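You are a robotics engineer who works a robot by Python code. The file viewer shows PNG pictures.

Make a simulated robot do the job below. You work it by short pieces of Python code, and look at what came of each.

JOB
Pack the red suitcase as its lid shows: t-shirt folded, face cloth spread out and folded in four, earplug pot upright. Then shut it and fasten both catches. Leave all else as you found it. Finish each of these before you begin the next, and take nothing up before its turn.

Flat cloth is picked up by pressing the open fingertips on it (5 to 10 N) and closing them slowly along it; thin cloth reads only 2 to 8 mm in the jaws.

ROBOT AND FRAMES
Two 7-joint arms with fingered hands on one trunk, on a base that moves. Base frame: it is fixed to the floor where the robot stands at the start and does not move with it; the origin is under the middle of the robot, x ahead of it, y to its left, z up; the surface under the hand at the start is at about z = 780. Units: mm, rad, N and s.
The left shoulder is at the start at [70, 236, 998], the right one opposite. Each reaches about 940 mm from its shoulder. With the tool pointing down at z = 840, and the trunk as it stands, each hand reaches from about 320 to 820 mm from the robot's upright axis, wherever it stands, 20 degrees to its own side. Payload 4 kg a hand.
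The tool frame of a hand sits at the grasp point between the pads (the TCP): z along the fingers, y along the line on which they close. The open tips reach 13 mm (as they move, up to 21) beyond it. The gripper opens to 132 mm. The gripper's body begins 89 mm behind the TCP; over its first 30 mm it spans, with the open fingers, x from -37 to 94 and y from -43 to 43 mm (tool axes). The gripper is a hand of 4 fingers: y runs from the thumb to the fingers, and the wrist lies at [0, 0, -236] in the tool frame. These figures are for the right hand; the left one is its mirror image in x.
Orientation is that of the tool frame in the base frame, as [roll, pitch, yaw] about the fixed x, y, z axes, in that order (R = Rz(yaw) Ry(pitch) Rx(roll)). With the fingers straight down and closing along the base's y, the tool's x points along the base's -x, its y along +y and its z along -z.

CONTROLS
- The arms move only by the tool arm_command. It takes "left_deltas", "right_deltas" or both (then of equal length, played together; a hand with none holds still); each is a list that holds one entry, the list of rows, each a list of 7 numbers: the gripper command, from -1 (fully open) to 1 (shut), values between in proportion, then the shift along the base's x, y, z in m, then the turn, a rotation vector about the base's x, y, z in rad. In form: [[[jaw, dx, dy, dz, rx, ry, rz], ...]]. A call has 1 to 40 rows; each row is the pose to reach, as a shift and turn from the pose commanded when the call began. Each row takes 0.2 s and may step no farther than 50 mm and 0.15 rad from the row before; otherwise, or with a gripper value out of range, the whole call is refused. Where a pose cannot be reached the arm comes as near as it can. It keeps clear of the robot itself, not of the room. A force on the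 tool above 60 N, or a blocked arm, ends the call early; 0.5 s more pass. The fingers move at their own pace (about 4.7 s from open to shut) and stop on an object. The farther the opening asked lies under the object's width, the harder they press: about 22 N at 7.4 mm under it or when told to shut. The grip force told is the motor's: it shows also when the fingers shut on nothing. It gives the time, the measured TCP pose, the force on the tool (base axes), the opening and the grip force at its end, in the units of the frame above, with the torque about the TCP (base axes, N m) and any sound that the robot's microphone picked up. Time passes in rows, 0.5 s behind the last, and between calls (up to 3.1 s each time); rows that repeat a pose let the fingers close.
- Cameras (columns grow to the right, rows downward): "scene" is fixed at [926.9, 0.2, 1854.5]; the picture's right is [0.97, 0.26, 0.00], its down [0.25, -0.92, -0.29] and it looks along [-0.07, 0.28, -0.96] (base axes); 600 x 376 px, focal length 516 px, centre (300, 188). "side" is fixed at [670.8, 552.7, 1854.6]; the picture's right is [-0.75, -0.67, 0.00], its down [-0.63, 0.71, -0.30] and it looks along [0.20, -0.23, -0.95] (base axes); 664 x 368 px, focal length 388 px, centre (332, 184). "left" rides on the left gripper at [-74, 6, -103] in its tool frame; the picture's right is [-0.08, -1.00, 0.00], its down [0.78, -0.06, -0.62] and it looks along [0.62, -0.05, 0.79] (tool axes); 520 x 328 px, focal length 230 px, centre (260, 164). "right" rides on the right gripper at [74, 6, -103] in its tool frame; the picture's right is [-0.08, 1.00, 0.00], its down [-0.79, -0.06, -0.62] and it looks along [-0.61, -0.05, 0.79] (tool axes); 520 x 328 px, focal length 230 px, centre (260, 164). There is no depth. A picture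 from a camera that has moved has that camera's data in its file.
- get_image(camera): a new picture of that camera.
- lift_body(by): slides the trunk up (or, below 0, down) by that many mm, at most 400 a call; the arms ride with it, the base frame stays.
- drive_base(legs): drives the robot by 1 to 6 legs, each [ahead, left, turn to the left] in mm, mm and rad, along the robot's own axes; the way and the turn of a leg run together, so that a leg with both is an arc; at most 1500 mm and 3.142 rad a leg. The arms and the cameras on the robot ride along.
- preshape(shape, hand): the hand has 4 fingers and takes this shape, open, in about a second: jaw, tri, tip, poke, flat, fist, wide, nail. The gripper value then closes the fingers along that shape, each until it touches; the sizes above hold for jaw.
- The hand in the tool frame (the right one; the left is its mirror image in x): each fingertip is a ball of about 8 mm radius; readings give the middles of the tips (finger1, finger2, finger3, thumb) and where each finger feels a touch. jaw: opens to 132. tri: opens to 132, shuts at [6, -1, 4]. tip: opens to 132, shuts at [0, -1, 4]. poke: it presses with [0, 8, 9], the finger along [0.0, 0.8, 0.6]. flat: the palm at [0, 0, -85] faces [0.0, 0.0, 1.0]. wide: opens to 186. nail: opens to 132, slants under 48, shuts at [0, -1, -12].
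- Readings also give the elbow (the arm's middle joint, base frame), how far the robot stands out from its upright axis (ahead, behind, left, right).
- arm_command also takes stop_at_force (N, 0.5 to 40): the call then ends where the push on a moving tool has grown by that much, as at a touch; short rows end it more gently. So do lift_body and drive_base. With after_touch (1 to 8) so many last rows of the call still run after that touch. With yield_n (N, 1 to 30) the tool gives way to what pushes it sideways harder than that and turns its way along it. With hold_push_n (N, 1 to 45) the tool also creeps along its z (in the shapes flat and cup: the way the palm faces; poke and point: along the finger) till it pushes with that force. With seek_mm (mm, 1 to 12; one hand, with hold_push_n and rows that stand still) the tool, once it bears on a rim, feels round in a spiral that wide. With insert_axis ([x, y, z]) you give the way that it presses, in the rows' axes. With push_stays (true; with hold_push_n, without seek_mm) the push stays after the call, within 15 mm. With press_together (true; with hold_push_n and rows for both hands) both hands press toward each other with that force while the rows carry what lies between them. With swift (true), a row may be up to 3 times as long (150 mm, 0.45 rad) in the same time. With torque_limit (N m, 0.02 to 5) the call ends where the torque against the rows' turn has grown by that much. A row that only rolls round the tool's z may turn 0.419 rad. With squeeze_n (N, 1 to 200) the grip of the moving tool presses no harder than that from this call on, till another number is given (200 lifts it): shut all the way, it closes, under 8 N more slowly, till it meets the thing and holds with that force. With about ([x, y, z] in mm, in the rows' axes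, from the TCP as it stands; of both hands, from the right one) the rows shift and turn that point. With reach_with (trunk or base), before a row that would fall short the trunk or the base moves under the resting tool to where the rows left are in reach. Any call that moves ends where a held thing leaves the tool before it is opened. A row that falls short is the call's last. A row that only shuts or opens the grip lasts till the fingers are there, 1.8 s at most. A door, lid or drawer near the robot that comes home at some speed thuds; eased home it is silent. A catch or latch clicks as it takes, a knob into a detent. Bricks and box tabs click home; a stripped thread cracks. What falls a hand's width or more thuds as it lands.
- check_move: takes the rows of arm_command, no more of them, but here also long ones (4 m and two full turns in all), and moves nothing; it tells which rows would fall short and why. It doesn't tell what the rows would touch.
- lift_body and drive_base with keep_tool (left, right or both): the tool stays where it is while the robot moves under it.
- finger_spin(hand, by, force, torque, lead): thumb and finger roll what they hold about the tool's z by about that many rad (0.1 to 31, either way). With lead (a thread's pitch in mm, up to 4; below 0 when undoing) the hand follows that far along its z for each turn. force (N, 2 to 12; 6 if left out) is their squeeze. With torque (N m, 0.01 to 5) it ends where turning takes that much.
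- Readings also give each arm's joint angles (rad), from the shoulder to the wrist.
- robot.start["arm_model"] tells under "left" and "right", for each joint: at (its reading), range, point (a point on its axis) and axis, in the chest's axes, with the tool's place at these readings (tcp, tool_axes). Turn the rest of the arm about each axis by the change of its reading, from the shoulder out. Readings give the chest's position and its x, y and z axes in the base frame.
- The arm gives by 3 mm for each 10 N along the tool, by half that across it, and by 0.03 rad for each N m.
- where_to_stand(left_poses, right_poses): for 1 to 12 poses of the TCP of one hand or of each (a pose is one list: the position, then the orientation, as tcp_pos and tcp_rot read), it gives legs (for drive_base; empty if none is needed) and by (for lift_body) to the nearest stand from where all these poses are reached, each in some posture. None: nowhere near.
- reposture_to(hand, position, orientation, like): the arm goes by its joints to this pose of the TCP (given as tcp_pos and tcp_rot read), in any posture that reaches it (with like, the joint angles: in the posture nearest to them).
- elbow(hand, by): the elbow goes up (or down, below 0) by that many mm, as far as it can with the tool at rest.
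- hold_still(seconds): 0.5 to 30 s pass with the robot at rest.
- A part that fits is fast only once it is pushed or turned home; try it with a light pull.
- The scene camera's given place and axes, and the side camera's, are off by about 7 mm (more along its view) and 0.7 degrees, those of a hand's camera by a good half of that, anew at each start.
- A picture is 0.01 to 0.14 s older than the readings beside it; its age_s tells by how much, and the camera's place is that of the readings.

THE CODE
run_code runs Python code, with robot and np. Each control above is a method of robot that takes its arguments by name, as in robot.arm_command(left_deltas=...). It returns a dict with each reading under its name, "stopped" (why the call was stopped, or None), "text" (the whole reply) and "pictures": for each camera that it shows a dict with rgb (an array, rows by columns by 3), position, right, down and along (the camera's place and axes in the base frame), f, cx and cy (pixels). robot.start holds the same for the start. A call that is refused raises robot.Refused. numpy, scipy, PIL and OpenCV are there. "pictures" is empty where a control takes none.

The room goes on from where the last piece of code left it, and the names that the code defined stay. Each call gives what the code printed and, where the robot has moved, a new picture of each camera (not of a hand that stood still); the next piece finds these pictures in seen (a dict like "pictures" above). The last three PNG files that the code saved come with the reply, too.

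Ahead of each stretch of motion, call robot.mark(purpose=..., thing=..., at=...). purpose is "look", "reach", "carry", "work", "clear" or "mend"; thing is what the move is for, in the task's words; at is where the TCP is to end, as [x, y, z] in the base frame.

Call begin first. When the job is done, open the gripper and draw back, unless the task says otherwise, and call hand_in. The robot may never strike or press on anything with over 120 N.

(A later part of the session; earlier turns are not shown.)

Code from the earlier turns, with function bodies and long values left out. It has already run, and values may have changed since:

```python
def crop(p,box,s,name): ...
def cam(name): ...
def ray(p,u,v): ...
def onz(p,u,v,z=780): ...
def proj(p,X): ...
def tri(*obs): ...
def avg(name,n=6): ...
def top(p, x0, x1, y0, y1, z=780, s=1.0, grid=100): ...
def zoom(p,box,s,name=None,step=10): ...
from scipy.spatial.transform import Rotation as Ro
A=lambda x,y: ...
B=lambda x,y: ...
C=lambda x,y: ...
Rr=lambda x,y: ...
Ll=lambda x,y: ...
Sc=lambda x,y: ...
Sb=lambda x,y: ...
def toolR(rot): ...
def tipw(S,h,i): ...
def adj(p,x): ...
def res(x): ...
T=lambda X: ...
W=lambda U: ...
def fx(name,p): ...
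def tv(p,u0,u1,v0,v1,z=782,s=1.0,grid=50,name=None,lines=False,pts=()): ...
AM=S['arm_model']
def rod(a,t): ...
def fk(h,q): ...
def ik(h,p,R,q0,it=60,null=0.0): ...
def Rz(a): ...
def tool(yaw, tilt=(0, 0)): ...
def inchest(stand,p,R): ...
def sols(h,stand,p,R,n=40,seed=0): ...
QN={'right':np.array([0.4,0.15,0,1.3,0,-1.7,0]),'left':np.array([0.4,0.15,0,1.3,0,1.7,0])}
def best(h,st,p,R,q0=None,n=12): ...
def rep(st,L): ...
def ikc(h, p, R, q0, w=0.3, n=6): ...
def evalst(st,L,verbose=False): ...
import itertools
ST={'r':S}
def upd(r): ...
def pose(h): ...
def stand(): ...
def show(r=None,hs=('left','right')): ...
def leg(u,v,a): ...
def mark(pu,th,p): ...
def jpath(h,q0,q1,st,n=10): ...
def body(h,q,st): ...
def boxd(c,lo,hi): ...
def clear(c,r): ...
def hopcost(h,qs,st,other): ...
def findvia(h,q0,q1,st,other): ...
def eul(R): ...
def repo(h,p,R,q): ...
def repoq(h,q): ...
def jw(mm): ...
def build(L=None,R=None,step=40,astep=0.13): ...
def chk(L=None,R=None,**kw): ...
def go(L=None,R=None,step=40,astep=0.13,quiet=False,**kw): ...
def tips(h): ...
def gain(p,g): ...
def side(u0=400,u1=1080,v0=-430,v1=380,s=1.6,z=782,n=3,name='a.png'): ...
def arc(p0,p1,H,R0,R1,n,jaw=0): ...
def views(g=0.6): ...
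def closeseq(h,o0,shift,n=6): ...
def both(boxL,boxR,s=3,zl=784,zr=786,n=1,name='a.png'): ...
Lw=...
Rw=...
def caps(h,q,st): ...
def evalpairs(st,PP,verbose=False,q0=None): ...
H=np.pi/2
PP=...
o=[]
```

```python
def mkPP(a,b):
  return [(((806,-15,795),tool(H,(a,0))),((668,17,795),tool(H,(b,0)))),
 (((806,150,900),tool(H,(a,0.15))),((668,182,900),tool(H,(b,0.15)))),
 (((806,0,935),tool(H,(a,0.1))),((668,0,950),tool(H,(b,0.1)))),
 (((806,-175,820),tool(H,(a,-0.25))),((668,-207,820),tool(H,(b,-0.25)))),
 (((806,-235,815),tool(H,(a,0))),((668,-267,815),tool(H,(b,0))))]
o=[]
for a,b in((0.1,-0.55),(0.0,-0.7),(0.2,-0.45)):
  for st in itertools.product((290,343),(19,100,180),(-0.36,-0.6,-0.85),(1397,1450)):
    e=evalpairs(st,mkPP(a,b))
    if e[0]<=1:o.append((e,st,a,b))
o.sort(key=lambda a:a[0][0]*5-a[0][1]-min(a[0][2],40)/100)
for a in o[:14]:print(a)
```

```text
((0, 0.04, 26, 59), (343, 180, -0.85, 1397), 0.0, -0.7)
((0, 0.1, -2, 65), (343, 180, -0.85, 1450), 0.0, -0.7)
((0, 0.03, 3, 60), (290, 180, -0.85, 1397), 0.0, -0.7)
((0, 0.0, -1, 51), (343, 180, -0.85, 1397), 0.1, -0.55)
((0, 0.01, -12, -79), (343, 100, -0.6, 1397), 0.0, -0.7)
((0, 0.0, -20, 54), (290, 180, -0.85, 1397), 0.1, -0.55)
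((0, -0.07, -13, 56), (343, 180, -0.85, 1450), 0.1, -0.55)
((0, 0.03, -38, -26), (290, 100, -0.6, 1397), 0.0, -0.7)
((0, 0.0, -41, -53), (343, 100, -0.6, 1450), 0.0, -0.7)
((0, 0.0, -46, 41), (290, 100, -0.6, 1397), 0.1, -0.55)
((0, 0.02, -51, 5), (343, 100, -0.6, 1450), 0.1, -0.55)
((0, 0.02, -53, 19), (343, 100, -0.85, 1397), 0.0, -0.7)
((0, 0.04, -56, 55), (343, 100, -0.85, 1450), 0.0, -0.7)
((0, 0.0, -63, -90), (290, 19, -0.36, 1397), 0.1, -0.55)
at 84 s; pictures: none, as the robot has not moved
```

```python
PK=((520,300,930),tool(-0.8,(0,0)))
PP=[(None,((722,5,795),tool(H))),
 (None,((725,190,900),tool(H,(-0.2,-0.2)))),
 (None,((730,0,960),tool(H,(-0.2,-0.3)))),
 (None,((735,-200,820),tool(H,(0,-0.4)))),
 (((735,-10,805),tool(-H)),((735,-190,800),tool(H))),
 (((735,-10,900),tool(-H,(0,0.2))),((735,-190,900),tool(H,(0,-0.2))))]
o=[]
for st in itertools.product((250,290,343),(-20,19,60),(-0.36,-0.15,0.05),(1397,1450)):
    e=evalpairs(st,PP)
    if e[0]<=1:o.append((e,st))
o.sort(key=lambda a:a[0][0]*5-a[0][1]-min(a[0][2],40)/100-min(a[0][3],40)/100)
for a in o[:10]:print(a)
print(evalpairs((343,19,-0.36,1397),PP,True))
print(evalpairs(o[0][1],PP,True))
# in the case
PC=[(((600,671,810),tool(0)),((775,671,810),tool(np.pi))),(((600,671,900),tool(0,(-0.2,0))),((775,671,900),tool(np.pi,(0.1,0))))]
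o=[]
for st in itertools.product((250,300,343),(170,220,260),(0.7,0.9,1.1,1.3),(1330,1397,1450)):
    e=evalpairs(st,PC)
    if e[0]<=0:o.append((e,st))
o.sort(key=lambda a:a[0][0]*5-a[0][1]-min(a[0][2],40)/100-min(a[0][3],40)/100)
for a in o[:10]:print(a)
```

```text
((0, 0.08, 76, 61), (290, 19, 0.05, 1450))
((0, 0.07, 76, 61), (250, 19, 0.05, 1397))
((0, 0.07, 76, 41), (250, 19, 0.05, 1450))
((0, 0.07, 76, 49), (343, 60, -0.36, 1450))
((0, 0.07, 76, 61), (343, 60, -0.15, 1450))
((0, 0.08, 76, 38), (290, -20, 0.05, 1450))
((0, 0.06, 76, 61), (290, 60, -0.15, 1397))
((0, 0.06, 76, 61), (290, 60, 0.05, 1397))
((0, 0.09, 76, 37), (290, 19, -0.15, 1450))
((0, 0.05, 76, 61), (250, 60, 0.05, 1397))
   right [722   5 795] True [ 0.18 -0.17 -0.78  1.31 -0.58 -1.55 -0.55] el [ 427. -180. 1068.] wall 134
   right [725 190 900] True [ 0.2  -0.34 -1.09  1.38 -0.44 -1.48 -0.37] el [ 447. -122. 1089.] wall 153
   right [730   0 960] True [-0.15 -0.32 -0.5   1.94 -0.42 -1.74 -1.09] el [ 348. -103. 1072.] wall 160
   right [ 735 -200  820] True [ 0.1  -0.4   0.31  1.51 -0.52 -1.75 -1.65] el [ 425. -129. 1078.] wall 61
   left [735 -10 805] True [-0.16  0.01 -0.26  1.79 -0.4  -1.64 -0.55] el [ 464.  220. 1050.] wall 275
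   right [ 735 -190  800] True [ 0.09 -0.05 -0.31  1.5  -0.65 -1.61 -0.97] el [ 389. -221. 1055.] wall 118
   gap 76
   left [735 -10 900] True [-0.27 -0.21 -0.08  2.11 -0.17 -1.78 -1.03] el [ 407.  165. 1062.] wall 273
   right [ 735 -190  900] True [ 0.03 -0.32 -0.03  1.78 -0.39 -1.91 -1.5 ] el [ 399. -139. 1068.] wall 116
   gap 112
(0, 0.0, 76, 61)
   right [722   5 795] True [ 0.14  0.01 -0.49  1.32 -0.51 -1.42 -0.53] el [ 445. -198. 1110.] wall 136
   right [725 190 900] True [ 0.24 -0.12 -0.81  1.42 -0.37 -1.38 -0.33] el [ 469. -144. 1123.] wall 154
   right [730   0 960] True [-0.16 -0.32 -0.03  1.97 -0.59 -1.61 -0.98] el [ 342. -107. 1120.] wall 167
   right [ 735 -200  820] True [ 0.16 -0.32  0.8   1.47 -0.6  -1.64 -1.67] el [ 441. -123. 1121.] wall 61
   left [735 -10 805] True [ 0.28 -0.12 -0.63  1.12 -0.46 -1.4  -0.52] el [ 467.  204. 1128.] wall 273
   right [ 735 -190  800] True [-0.02  0.07  0.03  1.49 -0.63 -1.45 -0.93] el [ 396. -238. 1103.] wall 107
   gap 76
   left [735 -10 900] True [ 0.09 -0.26 -0.26  1.51 -0.63 -1.63 -0.71] el [ 410.  162. 1121.] wall 247
   right [ 735 -190  900] True [ 0.04 -0.32  0.51  1.78 -0.6  -1.79 -1.43] el [ 407. -117. 1117.] wall 109
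   gap 112
(0, 0.08, 76, 61)
((0, 0.15, 71, -20), (250, 260, 0.7, 1330))
((0, 0.13, 71, -22), (300, 260, 1.1, 1397))
((0, 0.15, 71, -26), (250, 220, 0.9, 1330))
((0, 0.05, 71, -16), (300, 260, 0.9, 1330))
((0, 0.2, 71, -32), (300, 220, 0.9, 1397))
((0, 0.04, 71, -16), (250, 220, 1.1, 1330))
((0, 0.01, 71, -13), (250, 260, 1.1, 1330))
((0, 0.07, 71, -19), (343, 260, 1.3, 1397))
((0, 0.19, 71, -32), (250, 260, 0.9, 1397))
((0, 0.11, 71, -24), (250, 260, 0.9, 1330))
at 84 s; pictures: none, as the robot has not moved
```

```python
Lw=[((700,130,925),tool(-0.6,(-0.15,0)),45),((720,290,935),tool(-1.2,(-0.35,0.1)),50)]
Rw=[((735,-110,880),tool(0.9),30),((722,4,830),tool(H),30)]
chk(Lw,Rw)
print(evalpairs(stand(),[((Lw[-1][0],Lw[-1][1]),((722,128,865),tool(H,(-0.1,-0.15))))],True,{h:np.array(ST['r'][h+'_joint angles']) for h in QN}))
```

```text
rows 13
right hand would fall short: row 13 (row 13: the arm would meet the robot's body; short by 19.0 mm and 0.105 rad; the last pose is in reach with the trunk moved by -350.0 mm; with reach_with the robot looks for a place from which the rows are in reach)
left fingertips at the last pose, as now bent (base frame): [[755.0, -8.0, 929.0], [777.0, -8.0, 936.0], [799.0, -7.0, 942.0], [777.0, 43.0, 926.0]]
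right fingertips at the last pose, as now bent (base frame): [[665.0, -219.0, 825.0], [686.0, -227.0, 824.0], [708.0, -235.0, 825.0], [668.0, -275.0, 826.0]]
   left [720 290 935] True [-0.35 -0.36  0.58  2.42  1.06 -1.7  -2.56] el [ 368.  147. 1077.] wall 150
   right [722 128 865] True [ 0.15 -0.29 -0.92  1.38 -0.53 -1.54 -0.45] el [ 431. -135. 1079.] wall 149
   gap 65
(0, 0.04, 65, 149)
at 84 s; pictures: scene, side
```

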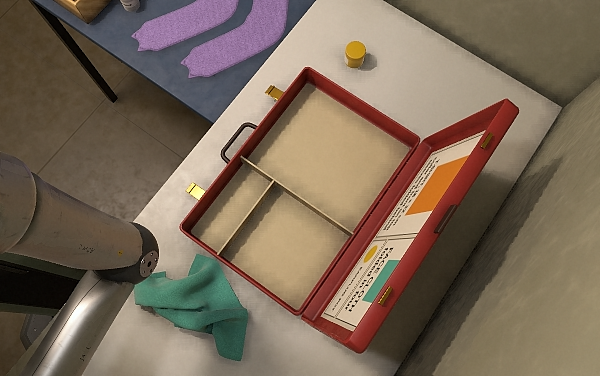

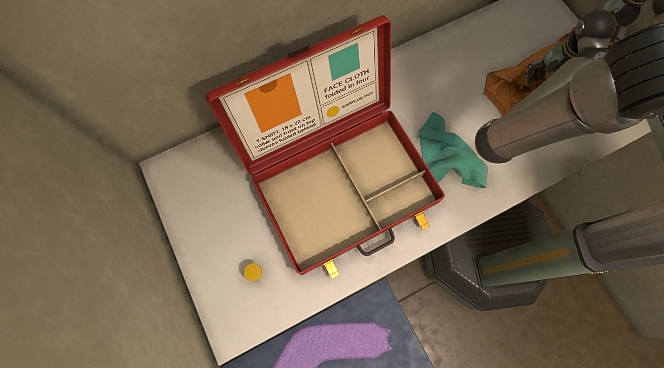

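```python
mark('reach','t-shirt',(722,4,795))
r=upd(robot.drive_base(legs=[leg(295,40,0.0)]));show(r)
Lw=[((690,310,935),tool(-0.7,(-0.3,0.0)),50)]
Rw=[((722,4,832),tool(H),30)]
c=chk(Lw,Rw,step=30)
side(n=1)
```

```text
t 86.0 stand [ 296.99   42.44   -0.01 1397.4 ]
left [645.   93.2 885.4] z [ 0. -0. -1.] y [ 0.94  0.34 -0.  ] F [-1.6  0.   1.4] open 34.4 grip 0.0 el [ 426.  348. 1061.] q [ 0.11  0.28 -0.99  1.99  0.82 -1.91  0.55]
right [ 787.8 -120.5  884.7] z [-0. -0. -1.] y [ 0.9   0.43 -0.  ] F [0.1 1.9 1.7] open 33.2 grip 0.1 el [ 436. -170. 1056.] q [ 0.11 -0.06 -0.11  1.73 -0.18 -1.84 -0.16]
rows 9
every row is in reach
left fingertips at the last pose, as now bent (base frame): [[748.0, 13.0, 932.0], [768.0, 25.0, 936.0], [787.0, 36.0, 940.0], [744.0, 69.0, 926.0]]
right fingertips at the last pose, as now bent (base frame): [[664.0, -219.0, 827.0], [686.0, -227.0, 826.0], [707.0, -235.0, 827.0], [668.0, -275.0, 828.0]]
at 86 s; pictures: scene, right, left, side, a.png
```

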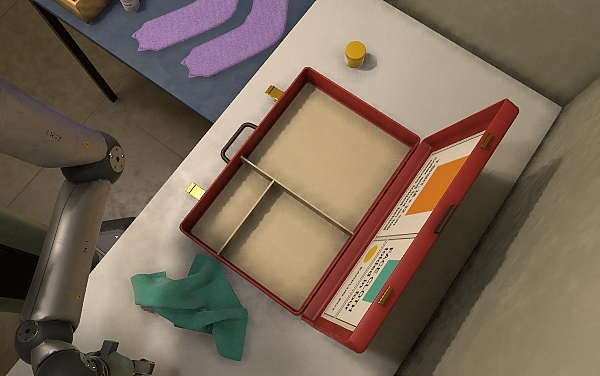

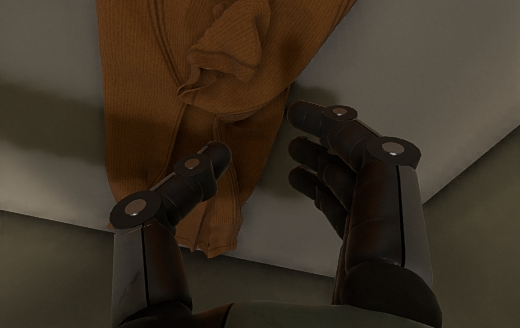

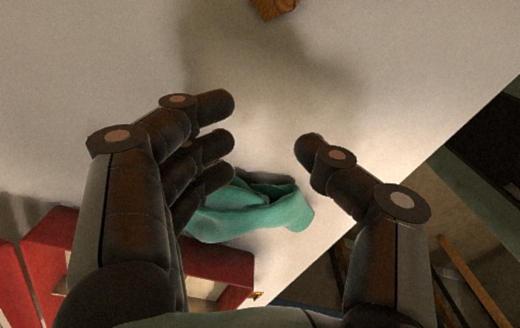

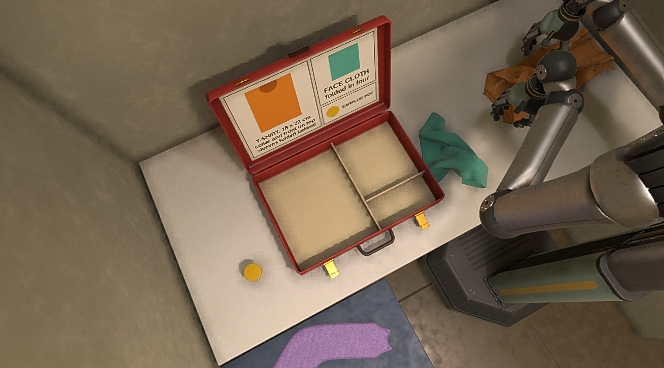

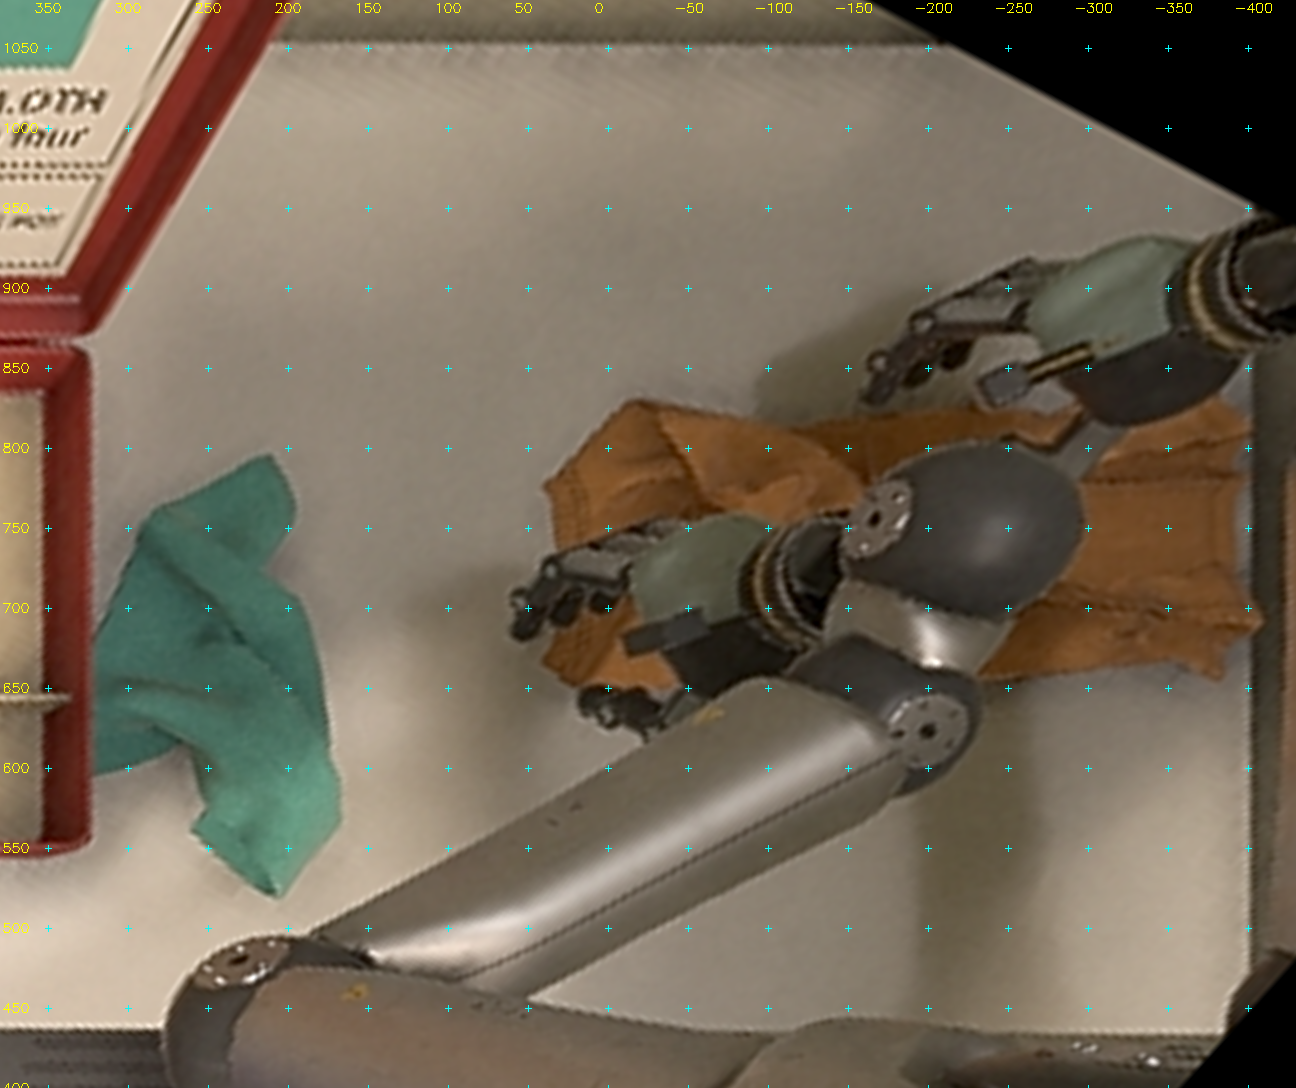

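```python
r=go(Lw,Rw,step=30)
def one(h,box,z=784,s=3,name='c.png',n=1,g=0.6):
    p=avg(h,n);tv(gain(p,g),*box,s=s,grid=25,z=z,pts=tips(h),name=name);return p
one('right',(620,900,-160,120));side(n=2);views()
```

```text
| left joints allow a turn about the tool's z of: [2.094, -4.363]
 | right joints allow a turn about the tool's z of: [5.061, -0.698]
t 89.0 stand [ 296.99   42.44   -0.01 1396.8 ]
left [689.5 310.2 934.6] z [ 0.29 -0.   -0.96] y [ 0.73 -0.64  0.22] F [-3.  -0.3  2. ] open 49.6 grip 0.0 el [ 295.  354. 1065.] q [-0.31  0.24 -0.2   2.29  0.82 -1.68 -1.22]
right [722.    4.7 832.4] z [-0.  0. -1.] y [-0.  1.  0.] F [-0.2  0.2 -0.6] open 30.4 grip 0.1 el [ 406. -150. 1053.] q [ 0.02 -0.1  -0.34  1.65 -0.56 -1.72 -0.67]
at 89 s; pictures: scene, right, left, side, c.png, a.png, b.png
```

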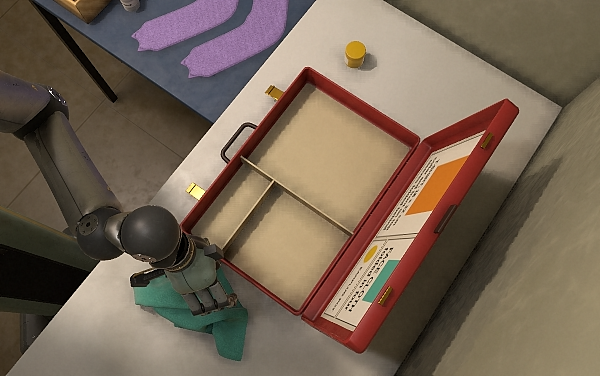

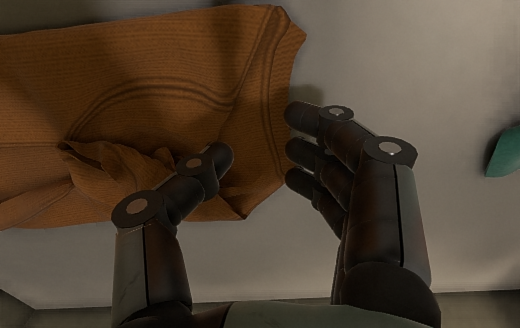

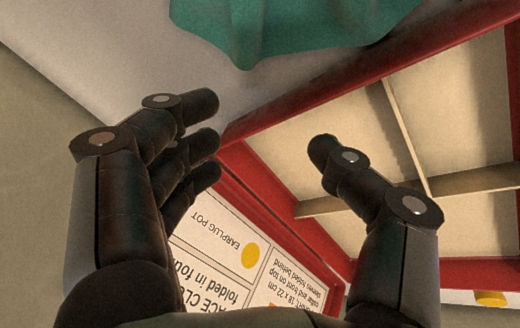

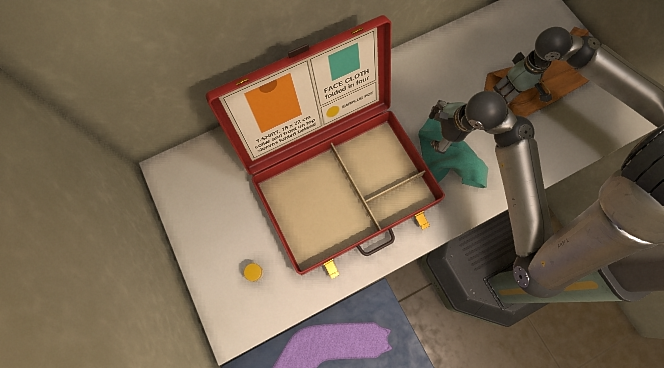

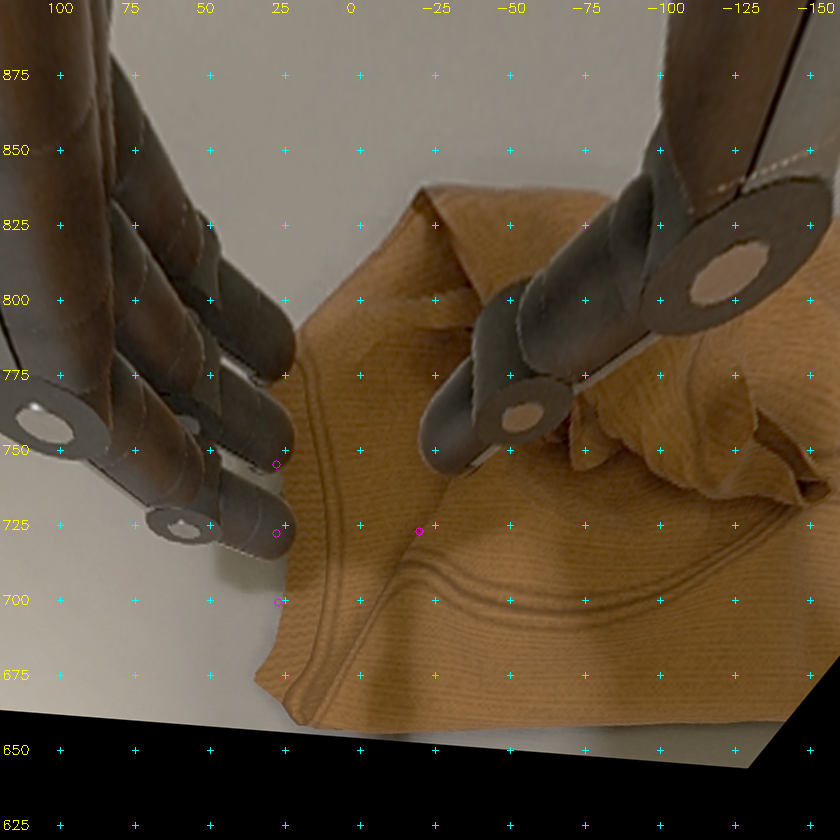

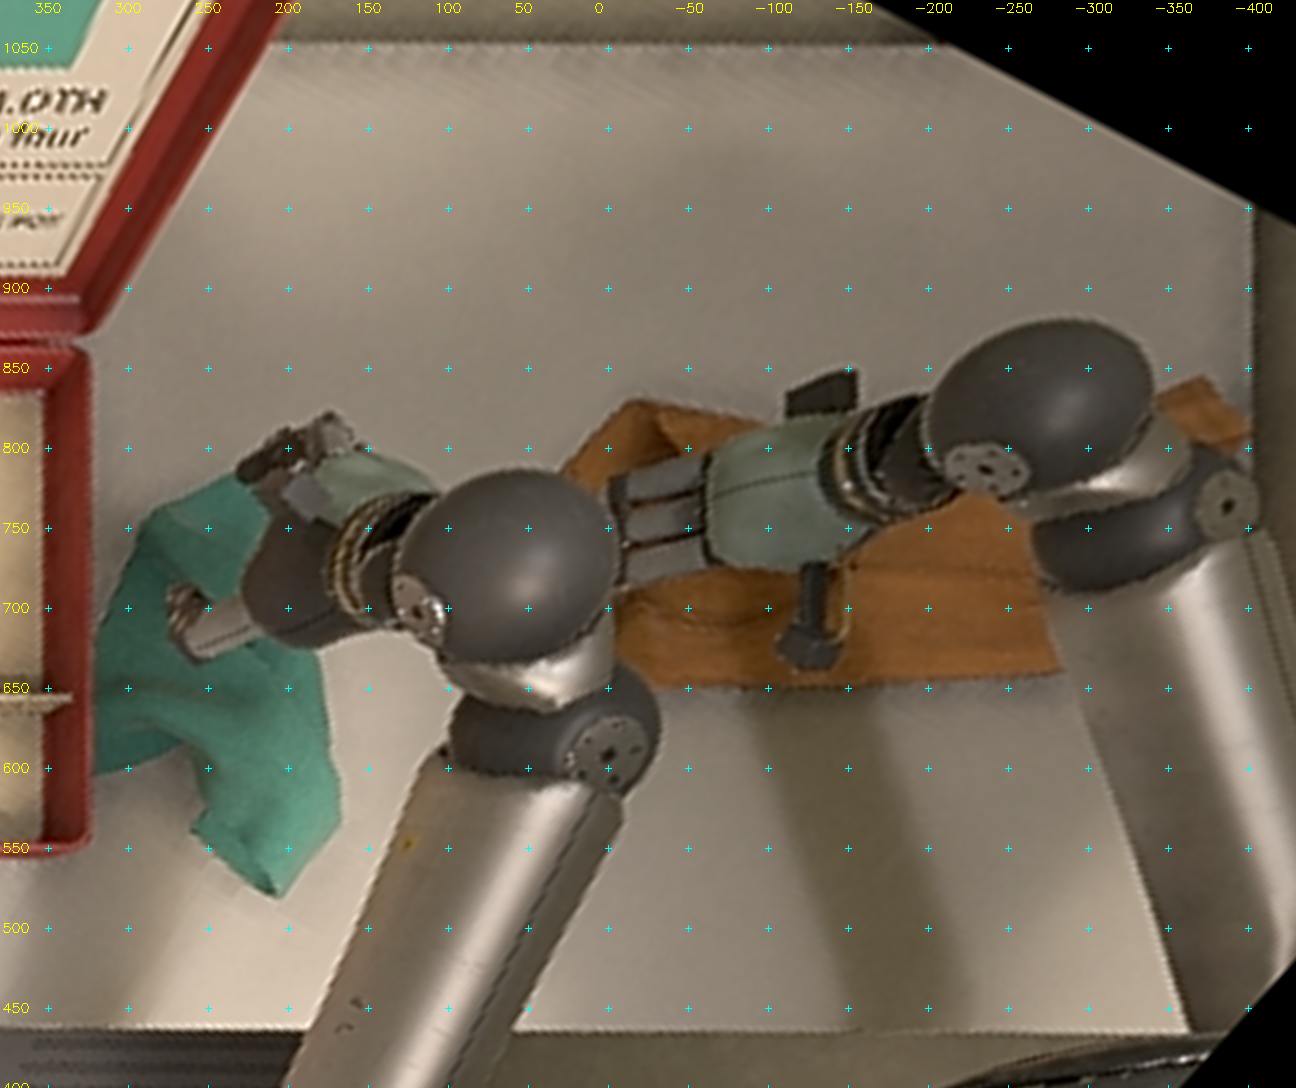

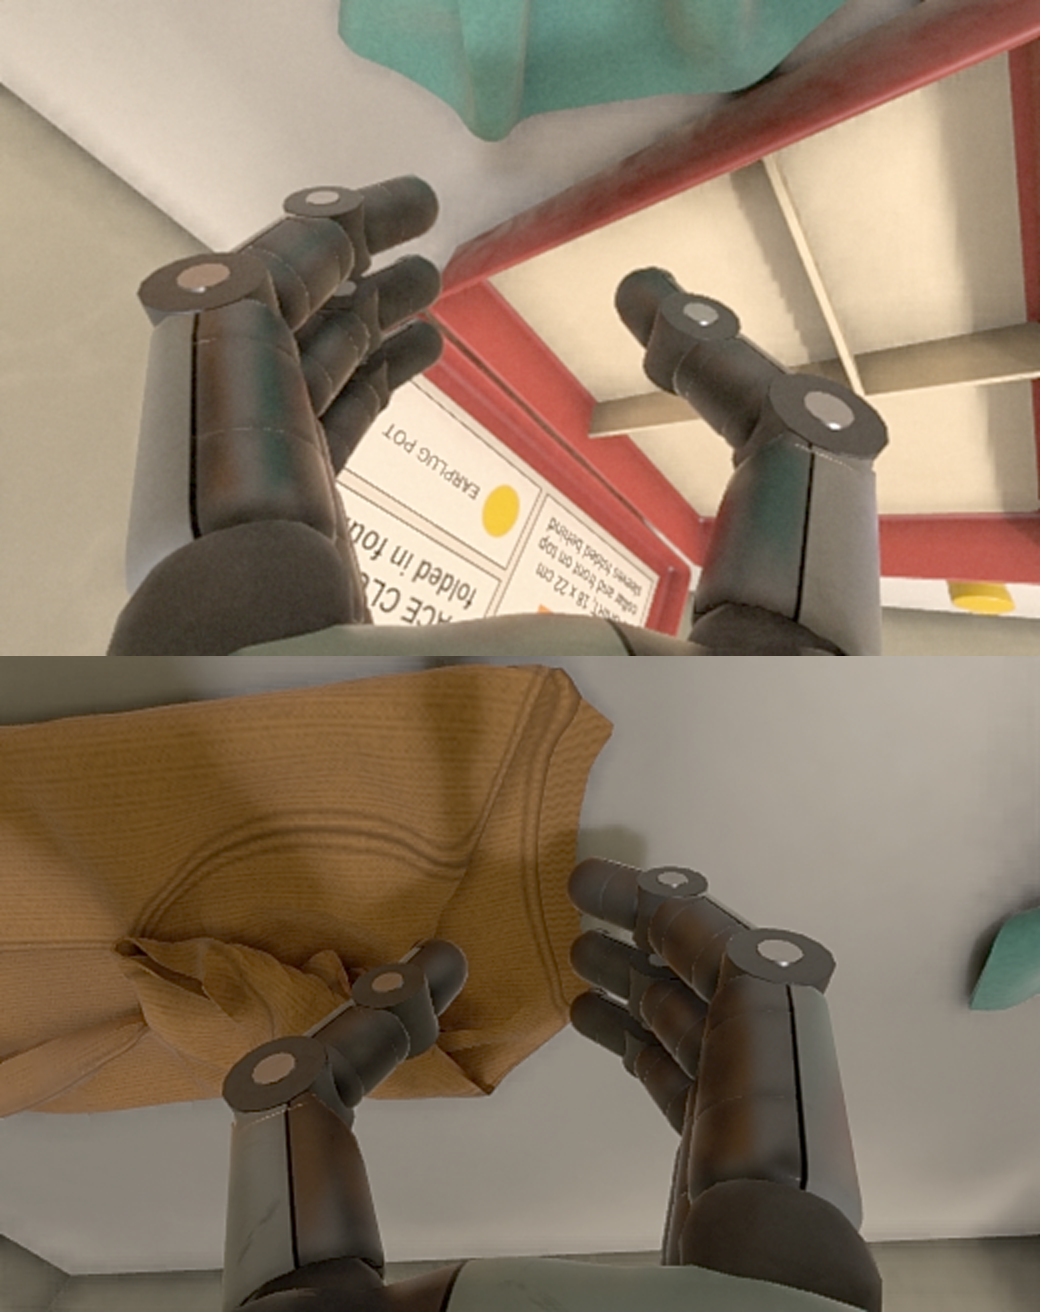

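```python
def press(h,o,F=8,n=7):
    k={'L' if h=='left' else 'R':[(None,None,o,n)]}
    return go(**k,hold_push_n=F)
def pinchseq(h,o0,shift=0.0,dtilt=0.12,n=7):
    p,R=pose(h);y=R[:,1].copy();y[2]=0;y/=np.linalg.norm(y);ax=np.cross(y,[0,0,1.])
    return [(p+y*shift*s,Ro.from_rotvec(ax*dtilt*s).as_matrix()@R,o0*(1-s)) for s in np.arange(1,n+1)/n]+[(None,None,0,3)]
R1=tool(H,(0,-0.02))
r=go(None,[((737,0,806),R1,30),((737,0,799),R1,30)],step=14,quiet=True)
f0=ST['r']['right_wrist_force'][2];print(f0)
r=press('right',30,7,8)
if ST['r']['right_wrist_force'][2]>4:
    mark('work','t-shirt',(737,0,794))
    sq=pinchseq('right',30);print(sq[-2][1])
    r=go(None,sq,hold_push_n=7,squeeze_n=10)
    print(ST['r']['right_fingertips'])
zoom(gain(avg('right',2),0.5),(100,0,420,260),4,'b.png',20)
```

```text
-0.4
 | right joints allow a turn about the tool's z of: [3.316, -4.538]
t 91.9 stand [ 296.99   42.44   -0.01 1396.9 ]
right [737.6  -0.6 795.2] z [ 0.01  0.01 -1.  ] y [0.   1.   0.01] F [-0.3 -1.3  6.6] open 31.0 grip 0.1 el [ 424. -165. 1054.] q [ 0.08 -0.05 -0.36  1.51 -0.55 -1.59 -0.66]
[[-1.    0.    0.01]
 [ 0.    0.99  0.13]
 [-0.    0.13 -0.99]]
 | right joints allow a turn about the tool's z of: [1.745, -4.363]
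t 94.4 stand [ 296.99   42.44   -0.01 1396.9 ]
right [737.7   0.2 792.5] z [ 0.    0.13 -0.99] y [0.   0.99 0.13] F [-0.5 -1.   7.2] open 8.4 grip 10.1 el [ 408. -147. 1054.] q [ 0.03 -0.12 -0.19  1.52 -0.62 -1.53 -0.76]
[[23.2, 7.9, 3.8], [-0.2, 10.7, 4.9], [-23.0, 9.1, 3.1], [-0.2, -6.3, -0.2]]
at 94 s; pictures: scene, right, side, b.png
```

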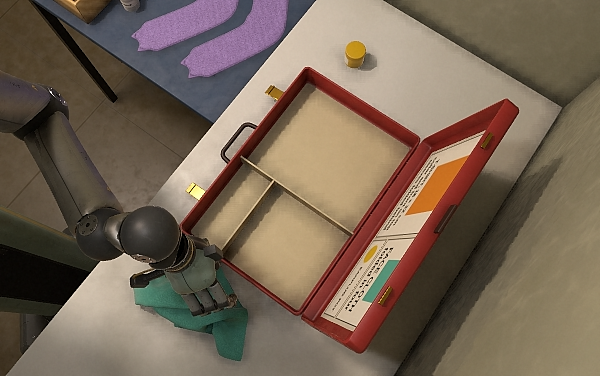

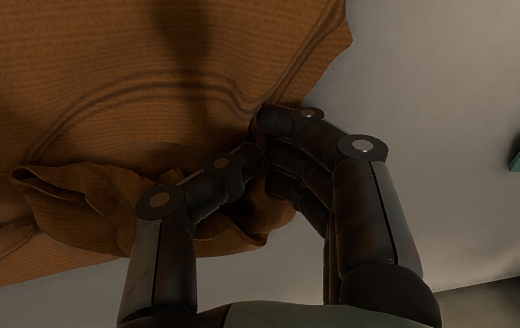

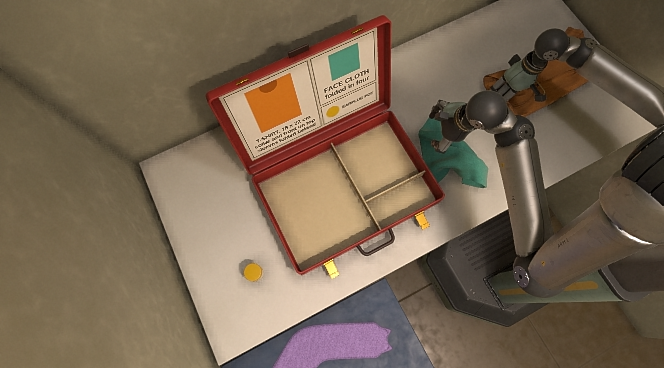

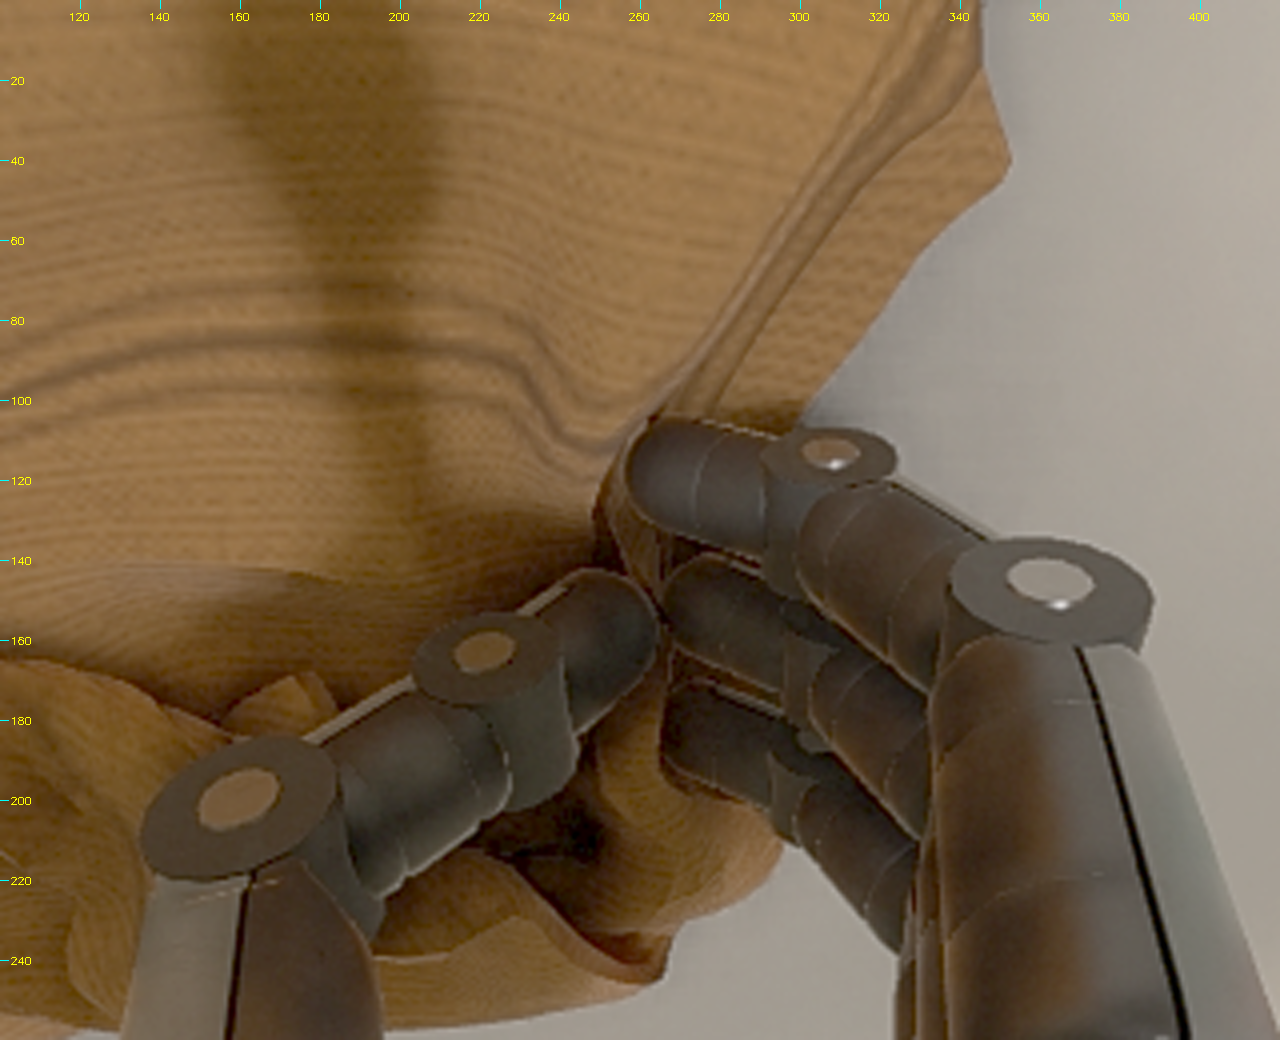

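```python
mark('work','t-shirt',(738,128,865))
r=go(None,[((738,2,808),None,0,2),((738,45,835),None,0,3)])
print(ST['r']['right_fingertips'])
zoom(gain(avg('right',1),0.5),(0,0,520,328),2,'b.png',20)
```

```text
| right joints allow a turn about the tool's z of: [2.094, -4.538]
t 98.6 stand [ 296.99   42.44   -0.01 1397.8 ]
right [737.1  44.9 831.6] z [ 0.    0.14 -0.99] y [0.   0.99 0.14] F [-0.4 -0.3 -0.8] open 2.5 grip 10.1 el [ 640. -264. 1191.] q [ 0.91  0.29 -1.46  1.46 -1.24 -0.54  0.99]
[[22.6, 4.0, 2.5], [0.2, 10.8, 6.3], [-22.6, 5.0, 2.0], [0.0, -5.6, 0.7]]
at 99 s; pictures: scene, right, side, b.png
```

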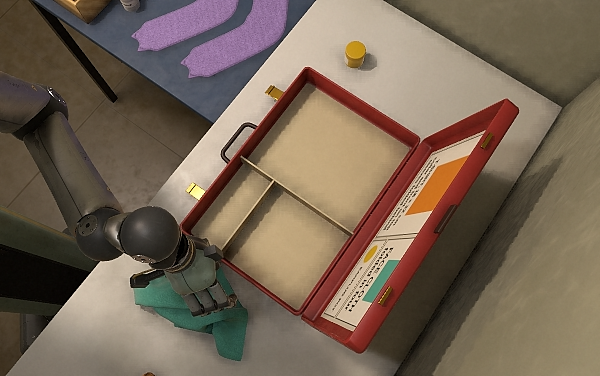

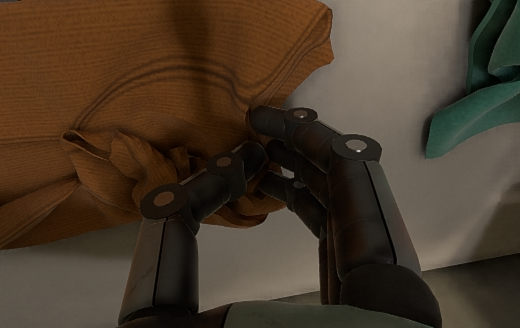

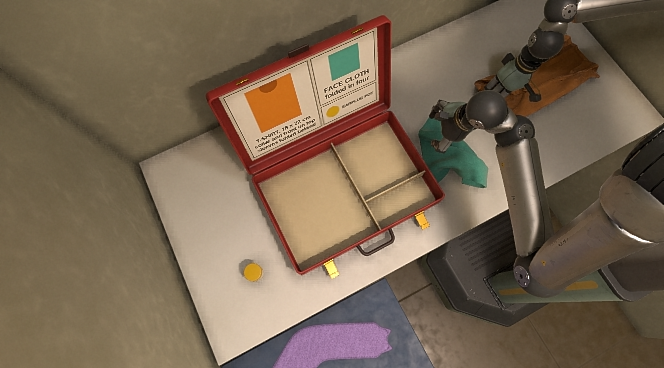

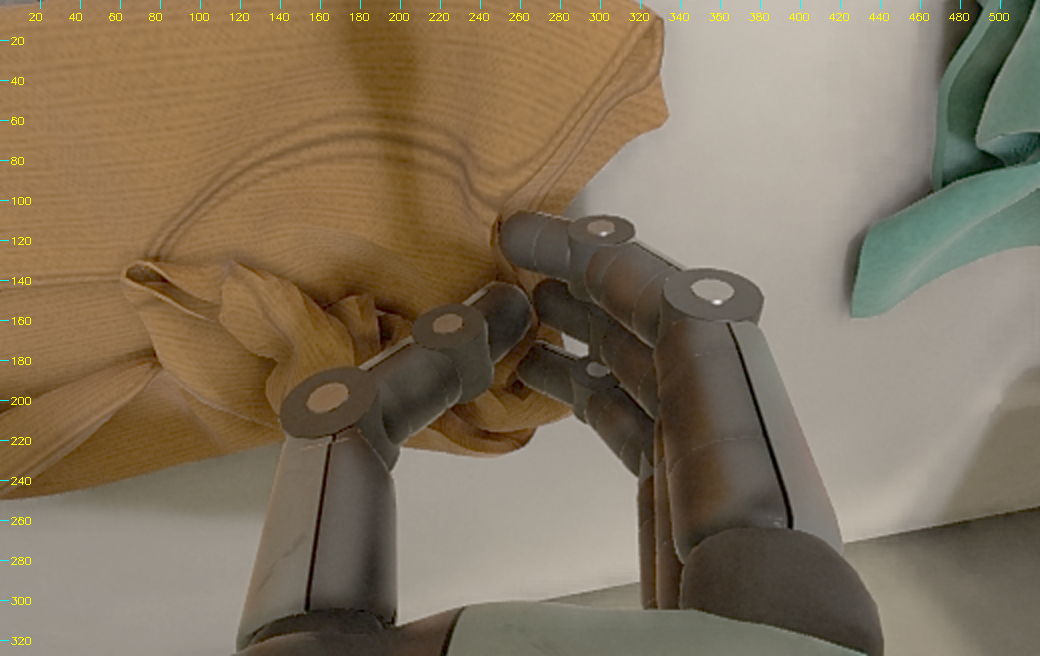

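```python
side(n=1)
st=stand();qc=np.array(ST['r']['right_joint angles'])
def manifold(h,p,R,q0,st,n=14,d=0.18):
    pc,Rc=inchest(st,p,R);q,ok=ik(h,pc,Rc,q0);out=[];lo,hi=AM[h]['rg'].T
    if not ok:print('no ik');return out
    for sg in(1,-1):
        qq=q.copy();Np=None;L=[]
        for i in range(n):
            x,Q,pts,axs=fk(h,qq);J=np.r_[np.cross(axs,x-pts).T/300,axs.T];N=np.linalg.svd(J)[2][-1]
            N=N*(np.sign(N@Np) if Np is not None else sg*np.sign(N[2]));Np=N
            q2=qq+N*d
            if (q2<lo).any() or (q2>hi).any():break
            qq,ok=ik(h,pc,Rc,q2)
            if not ok:break
            L.append(qq)
        out=L[::-1]+[q] if sg==1 else out+L
    return out
for p,R in(((738,128,865),tool(H,(0,-0.14))),((738,45,832),tool(H,(0,-0.14))),((738,-30,945),tool(H,(-0.1,-0.14))),((740,-212,826),tool(H,(0,-0.14)))):
    print(p)
    for q in manifold('right',p,R,qc if p[1]>-100 else QN['right'],st,n=22)[::3]:
        print('  ',q,caps('right',q,st)[0][10].round())
```

```text
(738, 128, 865)
   [ 0.83  0.03 -1.22  1.25 -1.42 -0.72  0.97] [ 628. -178. 1172.]
   [ 1.04  0.06 -1.56  1.31 -1.26 -0.45  1.14] [ 664. -185. 1223.]
   [ 1.26  0.01 -1.89  1.37 -1.06 -0.21  1.32] [ 691. -173. 1282.]
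   [ 1.46 -0.09 -2.2   1.42 -0.81 -0.02  1.53] [ 702. -142. 1341.]
   [ 1.62 -0.24 -2.48  1.46 -0.52  0.11  1.76] [ 697.  -96. 1392.]
(738, 45, 832)
   [ 0.63  0.19 -0.99  1.36 -1.45 -0.86  0.76] [ 581. -238. 1129.]
   [ 0.84  0.26 -1.34  1.4  -1.29 -0.6   0.92] [ 624. -258. 1175.]
   [ 1.07  0.26 -1.7   1.45 -1.11 -0.38  1.08] [ 662. -257. 1230.]
   [ 1.29  0.19 -2.04  1.5  -0.89 -0.2   1.27] [ 691. -236. 1289.]
   [ 1.48  0.05 -2.36  1.54 -0.64 -0.05  1.48] [ 707. -193. 1345.]
(738, -30, 945)
   [ 1.03  0.53 -1.35  1.88 -1.47 -0.52  1.22] [ 635. -346. 1241.]
   [ 1.3   0.53 -1.71  1.91 -1.22 -0.38  1.3 ] [ 663. -347. 1309.]
   [ 1.56  0.46 -2.06  1.95 -0.96 -0.26  1.41] [ 686. -325. 1381.]
   [ 1.79  0.29 -2.37  1.97 -0.67 -0.16  1.54] [ 697. -277. 1450.]
(740, -212, 826)
   [ 0.25 -0.3   0.79  1.54 -1.45 -1.87 -0.85] [ 470. -113. 1077.]
   [ 0.14 -0.26  0.61  1.62 -1.06 -1.77 -1.11] [ 436. -124. 1064.]
   [ 0.05 -0.22  0.46  1.68 -0.64 -1.73 -1.39] [ 410. -134. 1058.]
   [ 0.   -0.17  0.31  1.71 -0.21 -1.72 -1.68] [ 395. -146. 1054.]
   [-0.01 -0.11  0.17  1.71  0.22 -1.72 -1.97] [ 391. -163. 1052.]
   [ 0.01 -0.04  0.04  1.68  0.65 -1.73 -2.26] [ 398. -182. 1051.]
   [ 0.06  0.03 -0.09  1.62  1.07 -1.77 -2.54] [ 416. -204. 1053.]
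at 99 s; pictures: a.png
```

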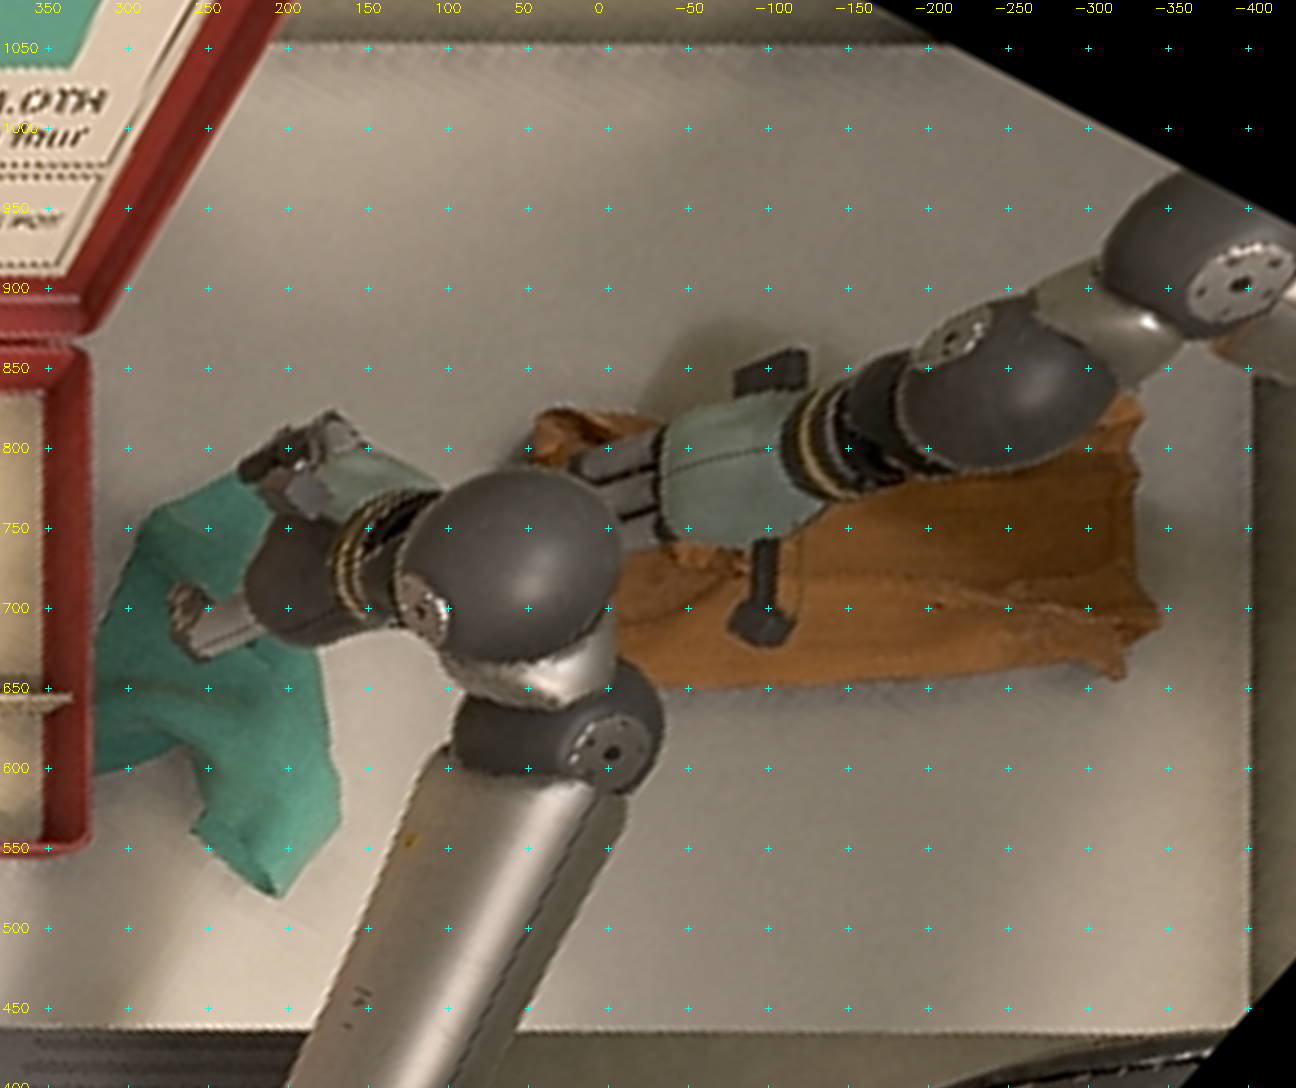

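```python
for p,R in(((738,115,855),tool(H,(0,-0.3))),((738,115,855),tool(H,(0,-0.5))),((738,115,855),tool(H,(0.15,-0.3))),((738,115,855),tool(H,(-0.2,-0.3))),((738,115,855),tool(H,(0,0.1)))):
    print(p,R[:,2])
    for q in manifold('right',p,R,qc,st,n=30)[::4]:
        print('  ',q,caps('right',q,st)[0][10].round())
```

```text
(738, 115, 855) [ 0.    0.3  -0.96]
   [ 0.49  0.04 -0.72  1.33 -1.44 -0.98  0.58] [ 548. -190. 1103.]
   [ 0.75  0.19 -1.18  1.39 -1.26 -0.63  0.82] [ 609. -233. 1154.]
   [ 1.05  0.22 -1.65  1.45 -1.02 -0.34  1.06] [ 662. -241. 1226.]
   [ 1.35  0.12 -2.09  1.5  -0.71 -0.12  1.34] [ 699. -212. 1307.]
   [ 1.58 -0.09 -2.5   1.54 -0.34  0.02  1.64] [ 707. -148. 1378.]
(738, 115, 855) [ 0.    0.48 -0.88]
   [ 0.12 -0.37  0.09  1.41 -1.3  -1.45 -0.32] [ 435.  -72. 1080.]
   [ 0.23 -0.12 -0.23  1.37 -1.42 -1.15  0.11] [ 473. -146. 1071.]
   [ 0.41  0.14 -0.66  1.41 -1.29 -0.79  0.39] [ 523. -224. 1090.]
   [ 0.67  0.31 -1.13  1.47 -1.08 -0.49  0.65] [ 583. -275. 1140.]
   [ 0.98  0.36 -1.61  1.52 -0.82 -0.26  0.9 ] [ 641. -289. 1210.]
   [ 1.28  0.27 -2.07  1.56 -0.51 -0.1   1.18] [ 685. -265. 1286.]
   [ 1.52  0.07 -2.5   1.58 -0.14 -0.02  1.48] [ 709. -202. 1357.]
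(738, 115, 855) [-0.15  0.29 -0.94]
   [ 0.69  0.06 -0.92  1.16 -1.46 -0.68  0.69] [ 600. -192. 1142.]
   [ 0.93  0.15 -1.39  1.24 -1.24 -0.31  0.9 ] [ 646. -219. 1196.]
   [ 1.2   0.14 -1.84  1.32 -0.96 -0.02  1.14] [ 684. -216. 1265.]
   [ 1.45  0.02 -2.26  1.39 -0.59  0.19  1.43] [ 705. -181. 1335.]
(738, 115, 855) [ 0.2   0.29 -0.94]
   [-0.08 -0.39 -0.47  1.61  0.86 -1.32 -2.03] [ 367.  -50. 1081.]
   [-0.07 -0.24 -0.52  1.66  0.4  -1.38 -1.51] [ 366.  -96. 1063.]
   [-0.05 -0.16 -0.49  1.67 -0.1  -1.39 -1.01] [ 376. -126. 1056.]
   [ 0.03 -0.09 -0.48  1.64 -0.6  -1.37 -0.5 ] [ 403. -151. 1054.]
   [ 0.19  0.02 -0.59  1.59 -0.99 -1.26  0.03] [ 455. -186. 1062.]
   [ 0.45  0.19 -0.92  1.56 -1.11 -1.02  0.5 ] [ 531. -235. 1095.]
   [ 0.78  0.28 -1.37  1.58 -1.02 -0.77  0.85] [ 608. -262. 1159.]
   [ 1.12  0.24 -1.83  1.61 -0.82 -0.54  1.15] [ 670. -250. 1242.]
   [ 1.43  0.06 -2.26  1.65 -0.56 -0.37  1.47] [ 705. -195. 1331.]
(738, 115, 855) [ 0.  -0.1 -1. ]
   [ 1.03 -0.14 -1.56  1.04 -1.47 -0.54  1.17] [ 655. -117. 1225.]
   [ 1.27 -0.2  -1.99  1.14 -1.23 -0.14  1.38] [ 680. -101. 1289.]
   [ 1.5  -0.34 -2.37  1.25 -0.9   0.17  1.65] [ 682.  -62. 1354.]
at 99 s; pictures: none, as the robot has not moved
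```

```python
R2=tool(H,(-0.22,-0.28))
r=go(None,[((738,112,857),R2,0)],step=18)
r=upd(robot.elbow(hand='right',by=-140));show(r,('right',))
side(n=1);zoom(gain(avg('right',1),0.5),(0,0,520,328),2,'b.png',20)
```

```text
| right joints allow a turn about the tool's z of: [4.014, -4.712]
t 100.3 stand [ 296.99   42.44   -0.01 1397.8 ]
right [737.7 111.7 857. ] z [ 0.21  0.28 -0.94] y [-0.03  0.96  0.28] F [-0.5  0.  -1.1] open 2.5 grip 9.5 el [ 629. -265. 1178.] q [ 0.86  0.29 -1.49  1.64 -0.99 -0.76  0.96]
t 102.5 stand [ 296.99   42.44   -0.01 1397.2 ]
right [738.  111.9 857.4] z [ 0.21  0.27 -0.94] y [-0.04  0.96  0.27] F [-0.5  0.1 -1.1] open 2.5 grip 10.1 el [ 428. -175. 1055.] q [ 0.1  -0.01 -0.54  1.66 -0.82 -1.34 -0.2 ]
at 103 s; pictures: scene, right, side, a.png, b.png
```

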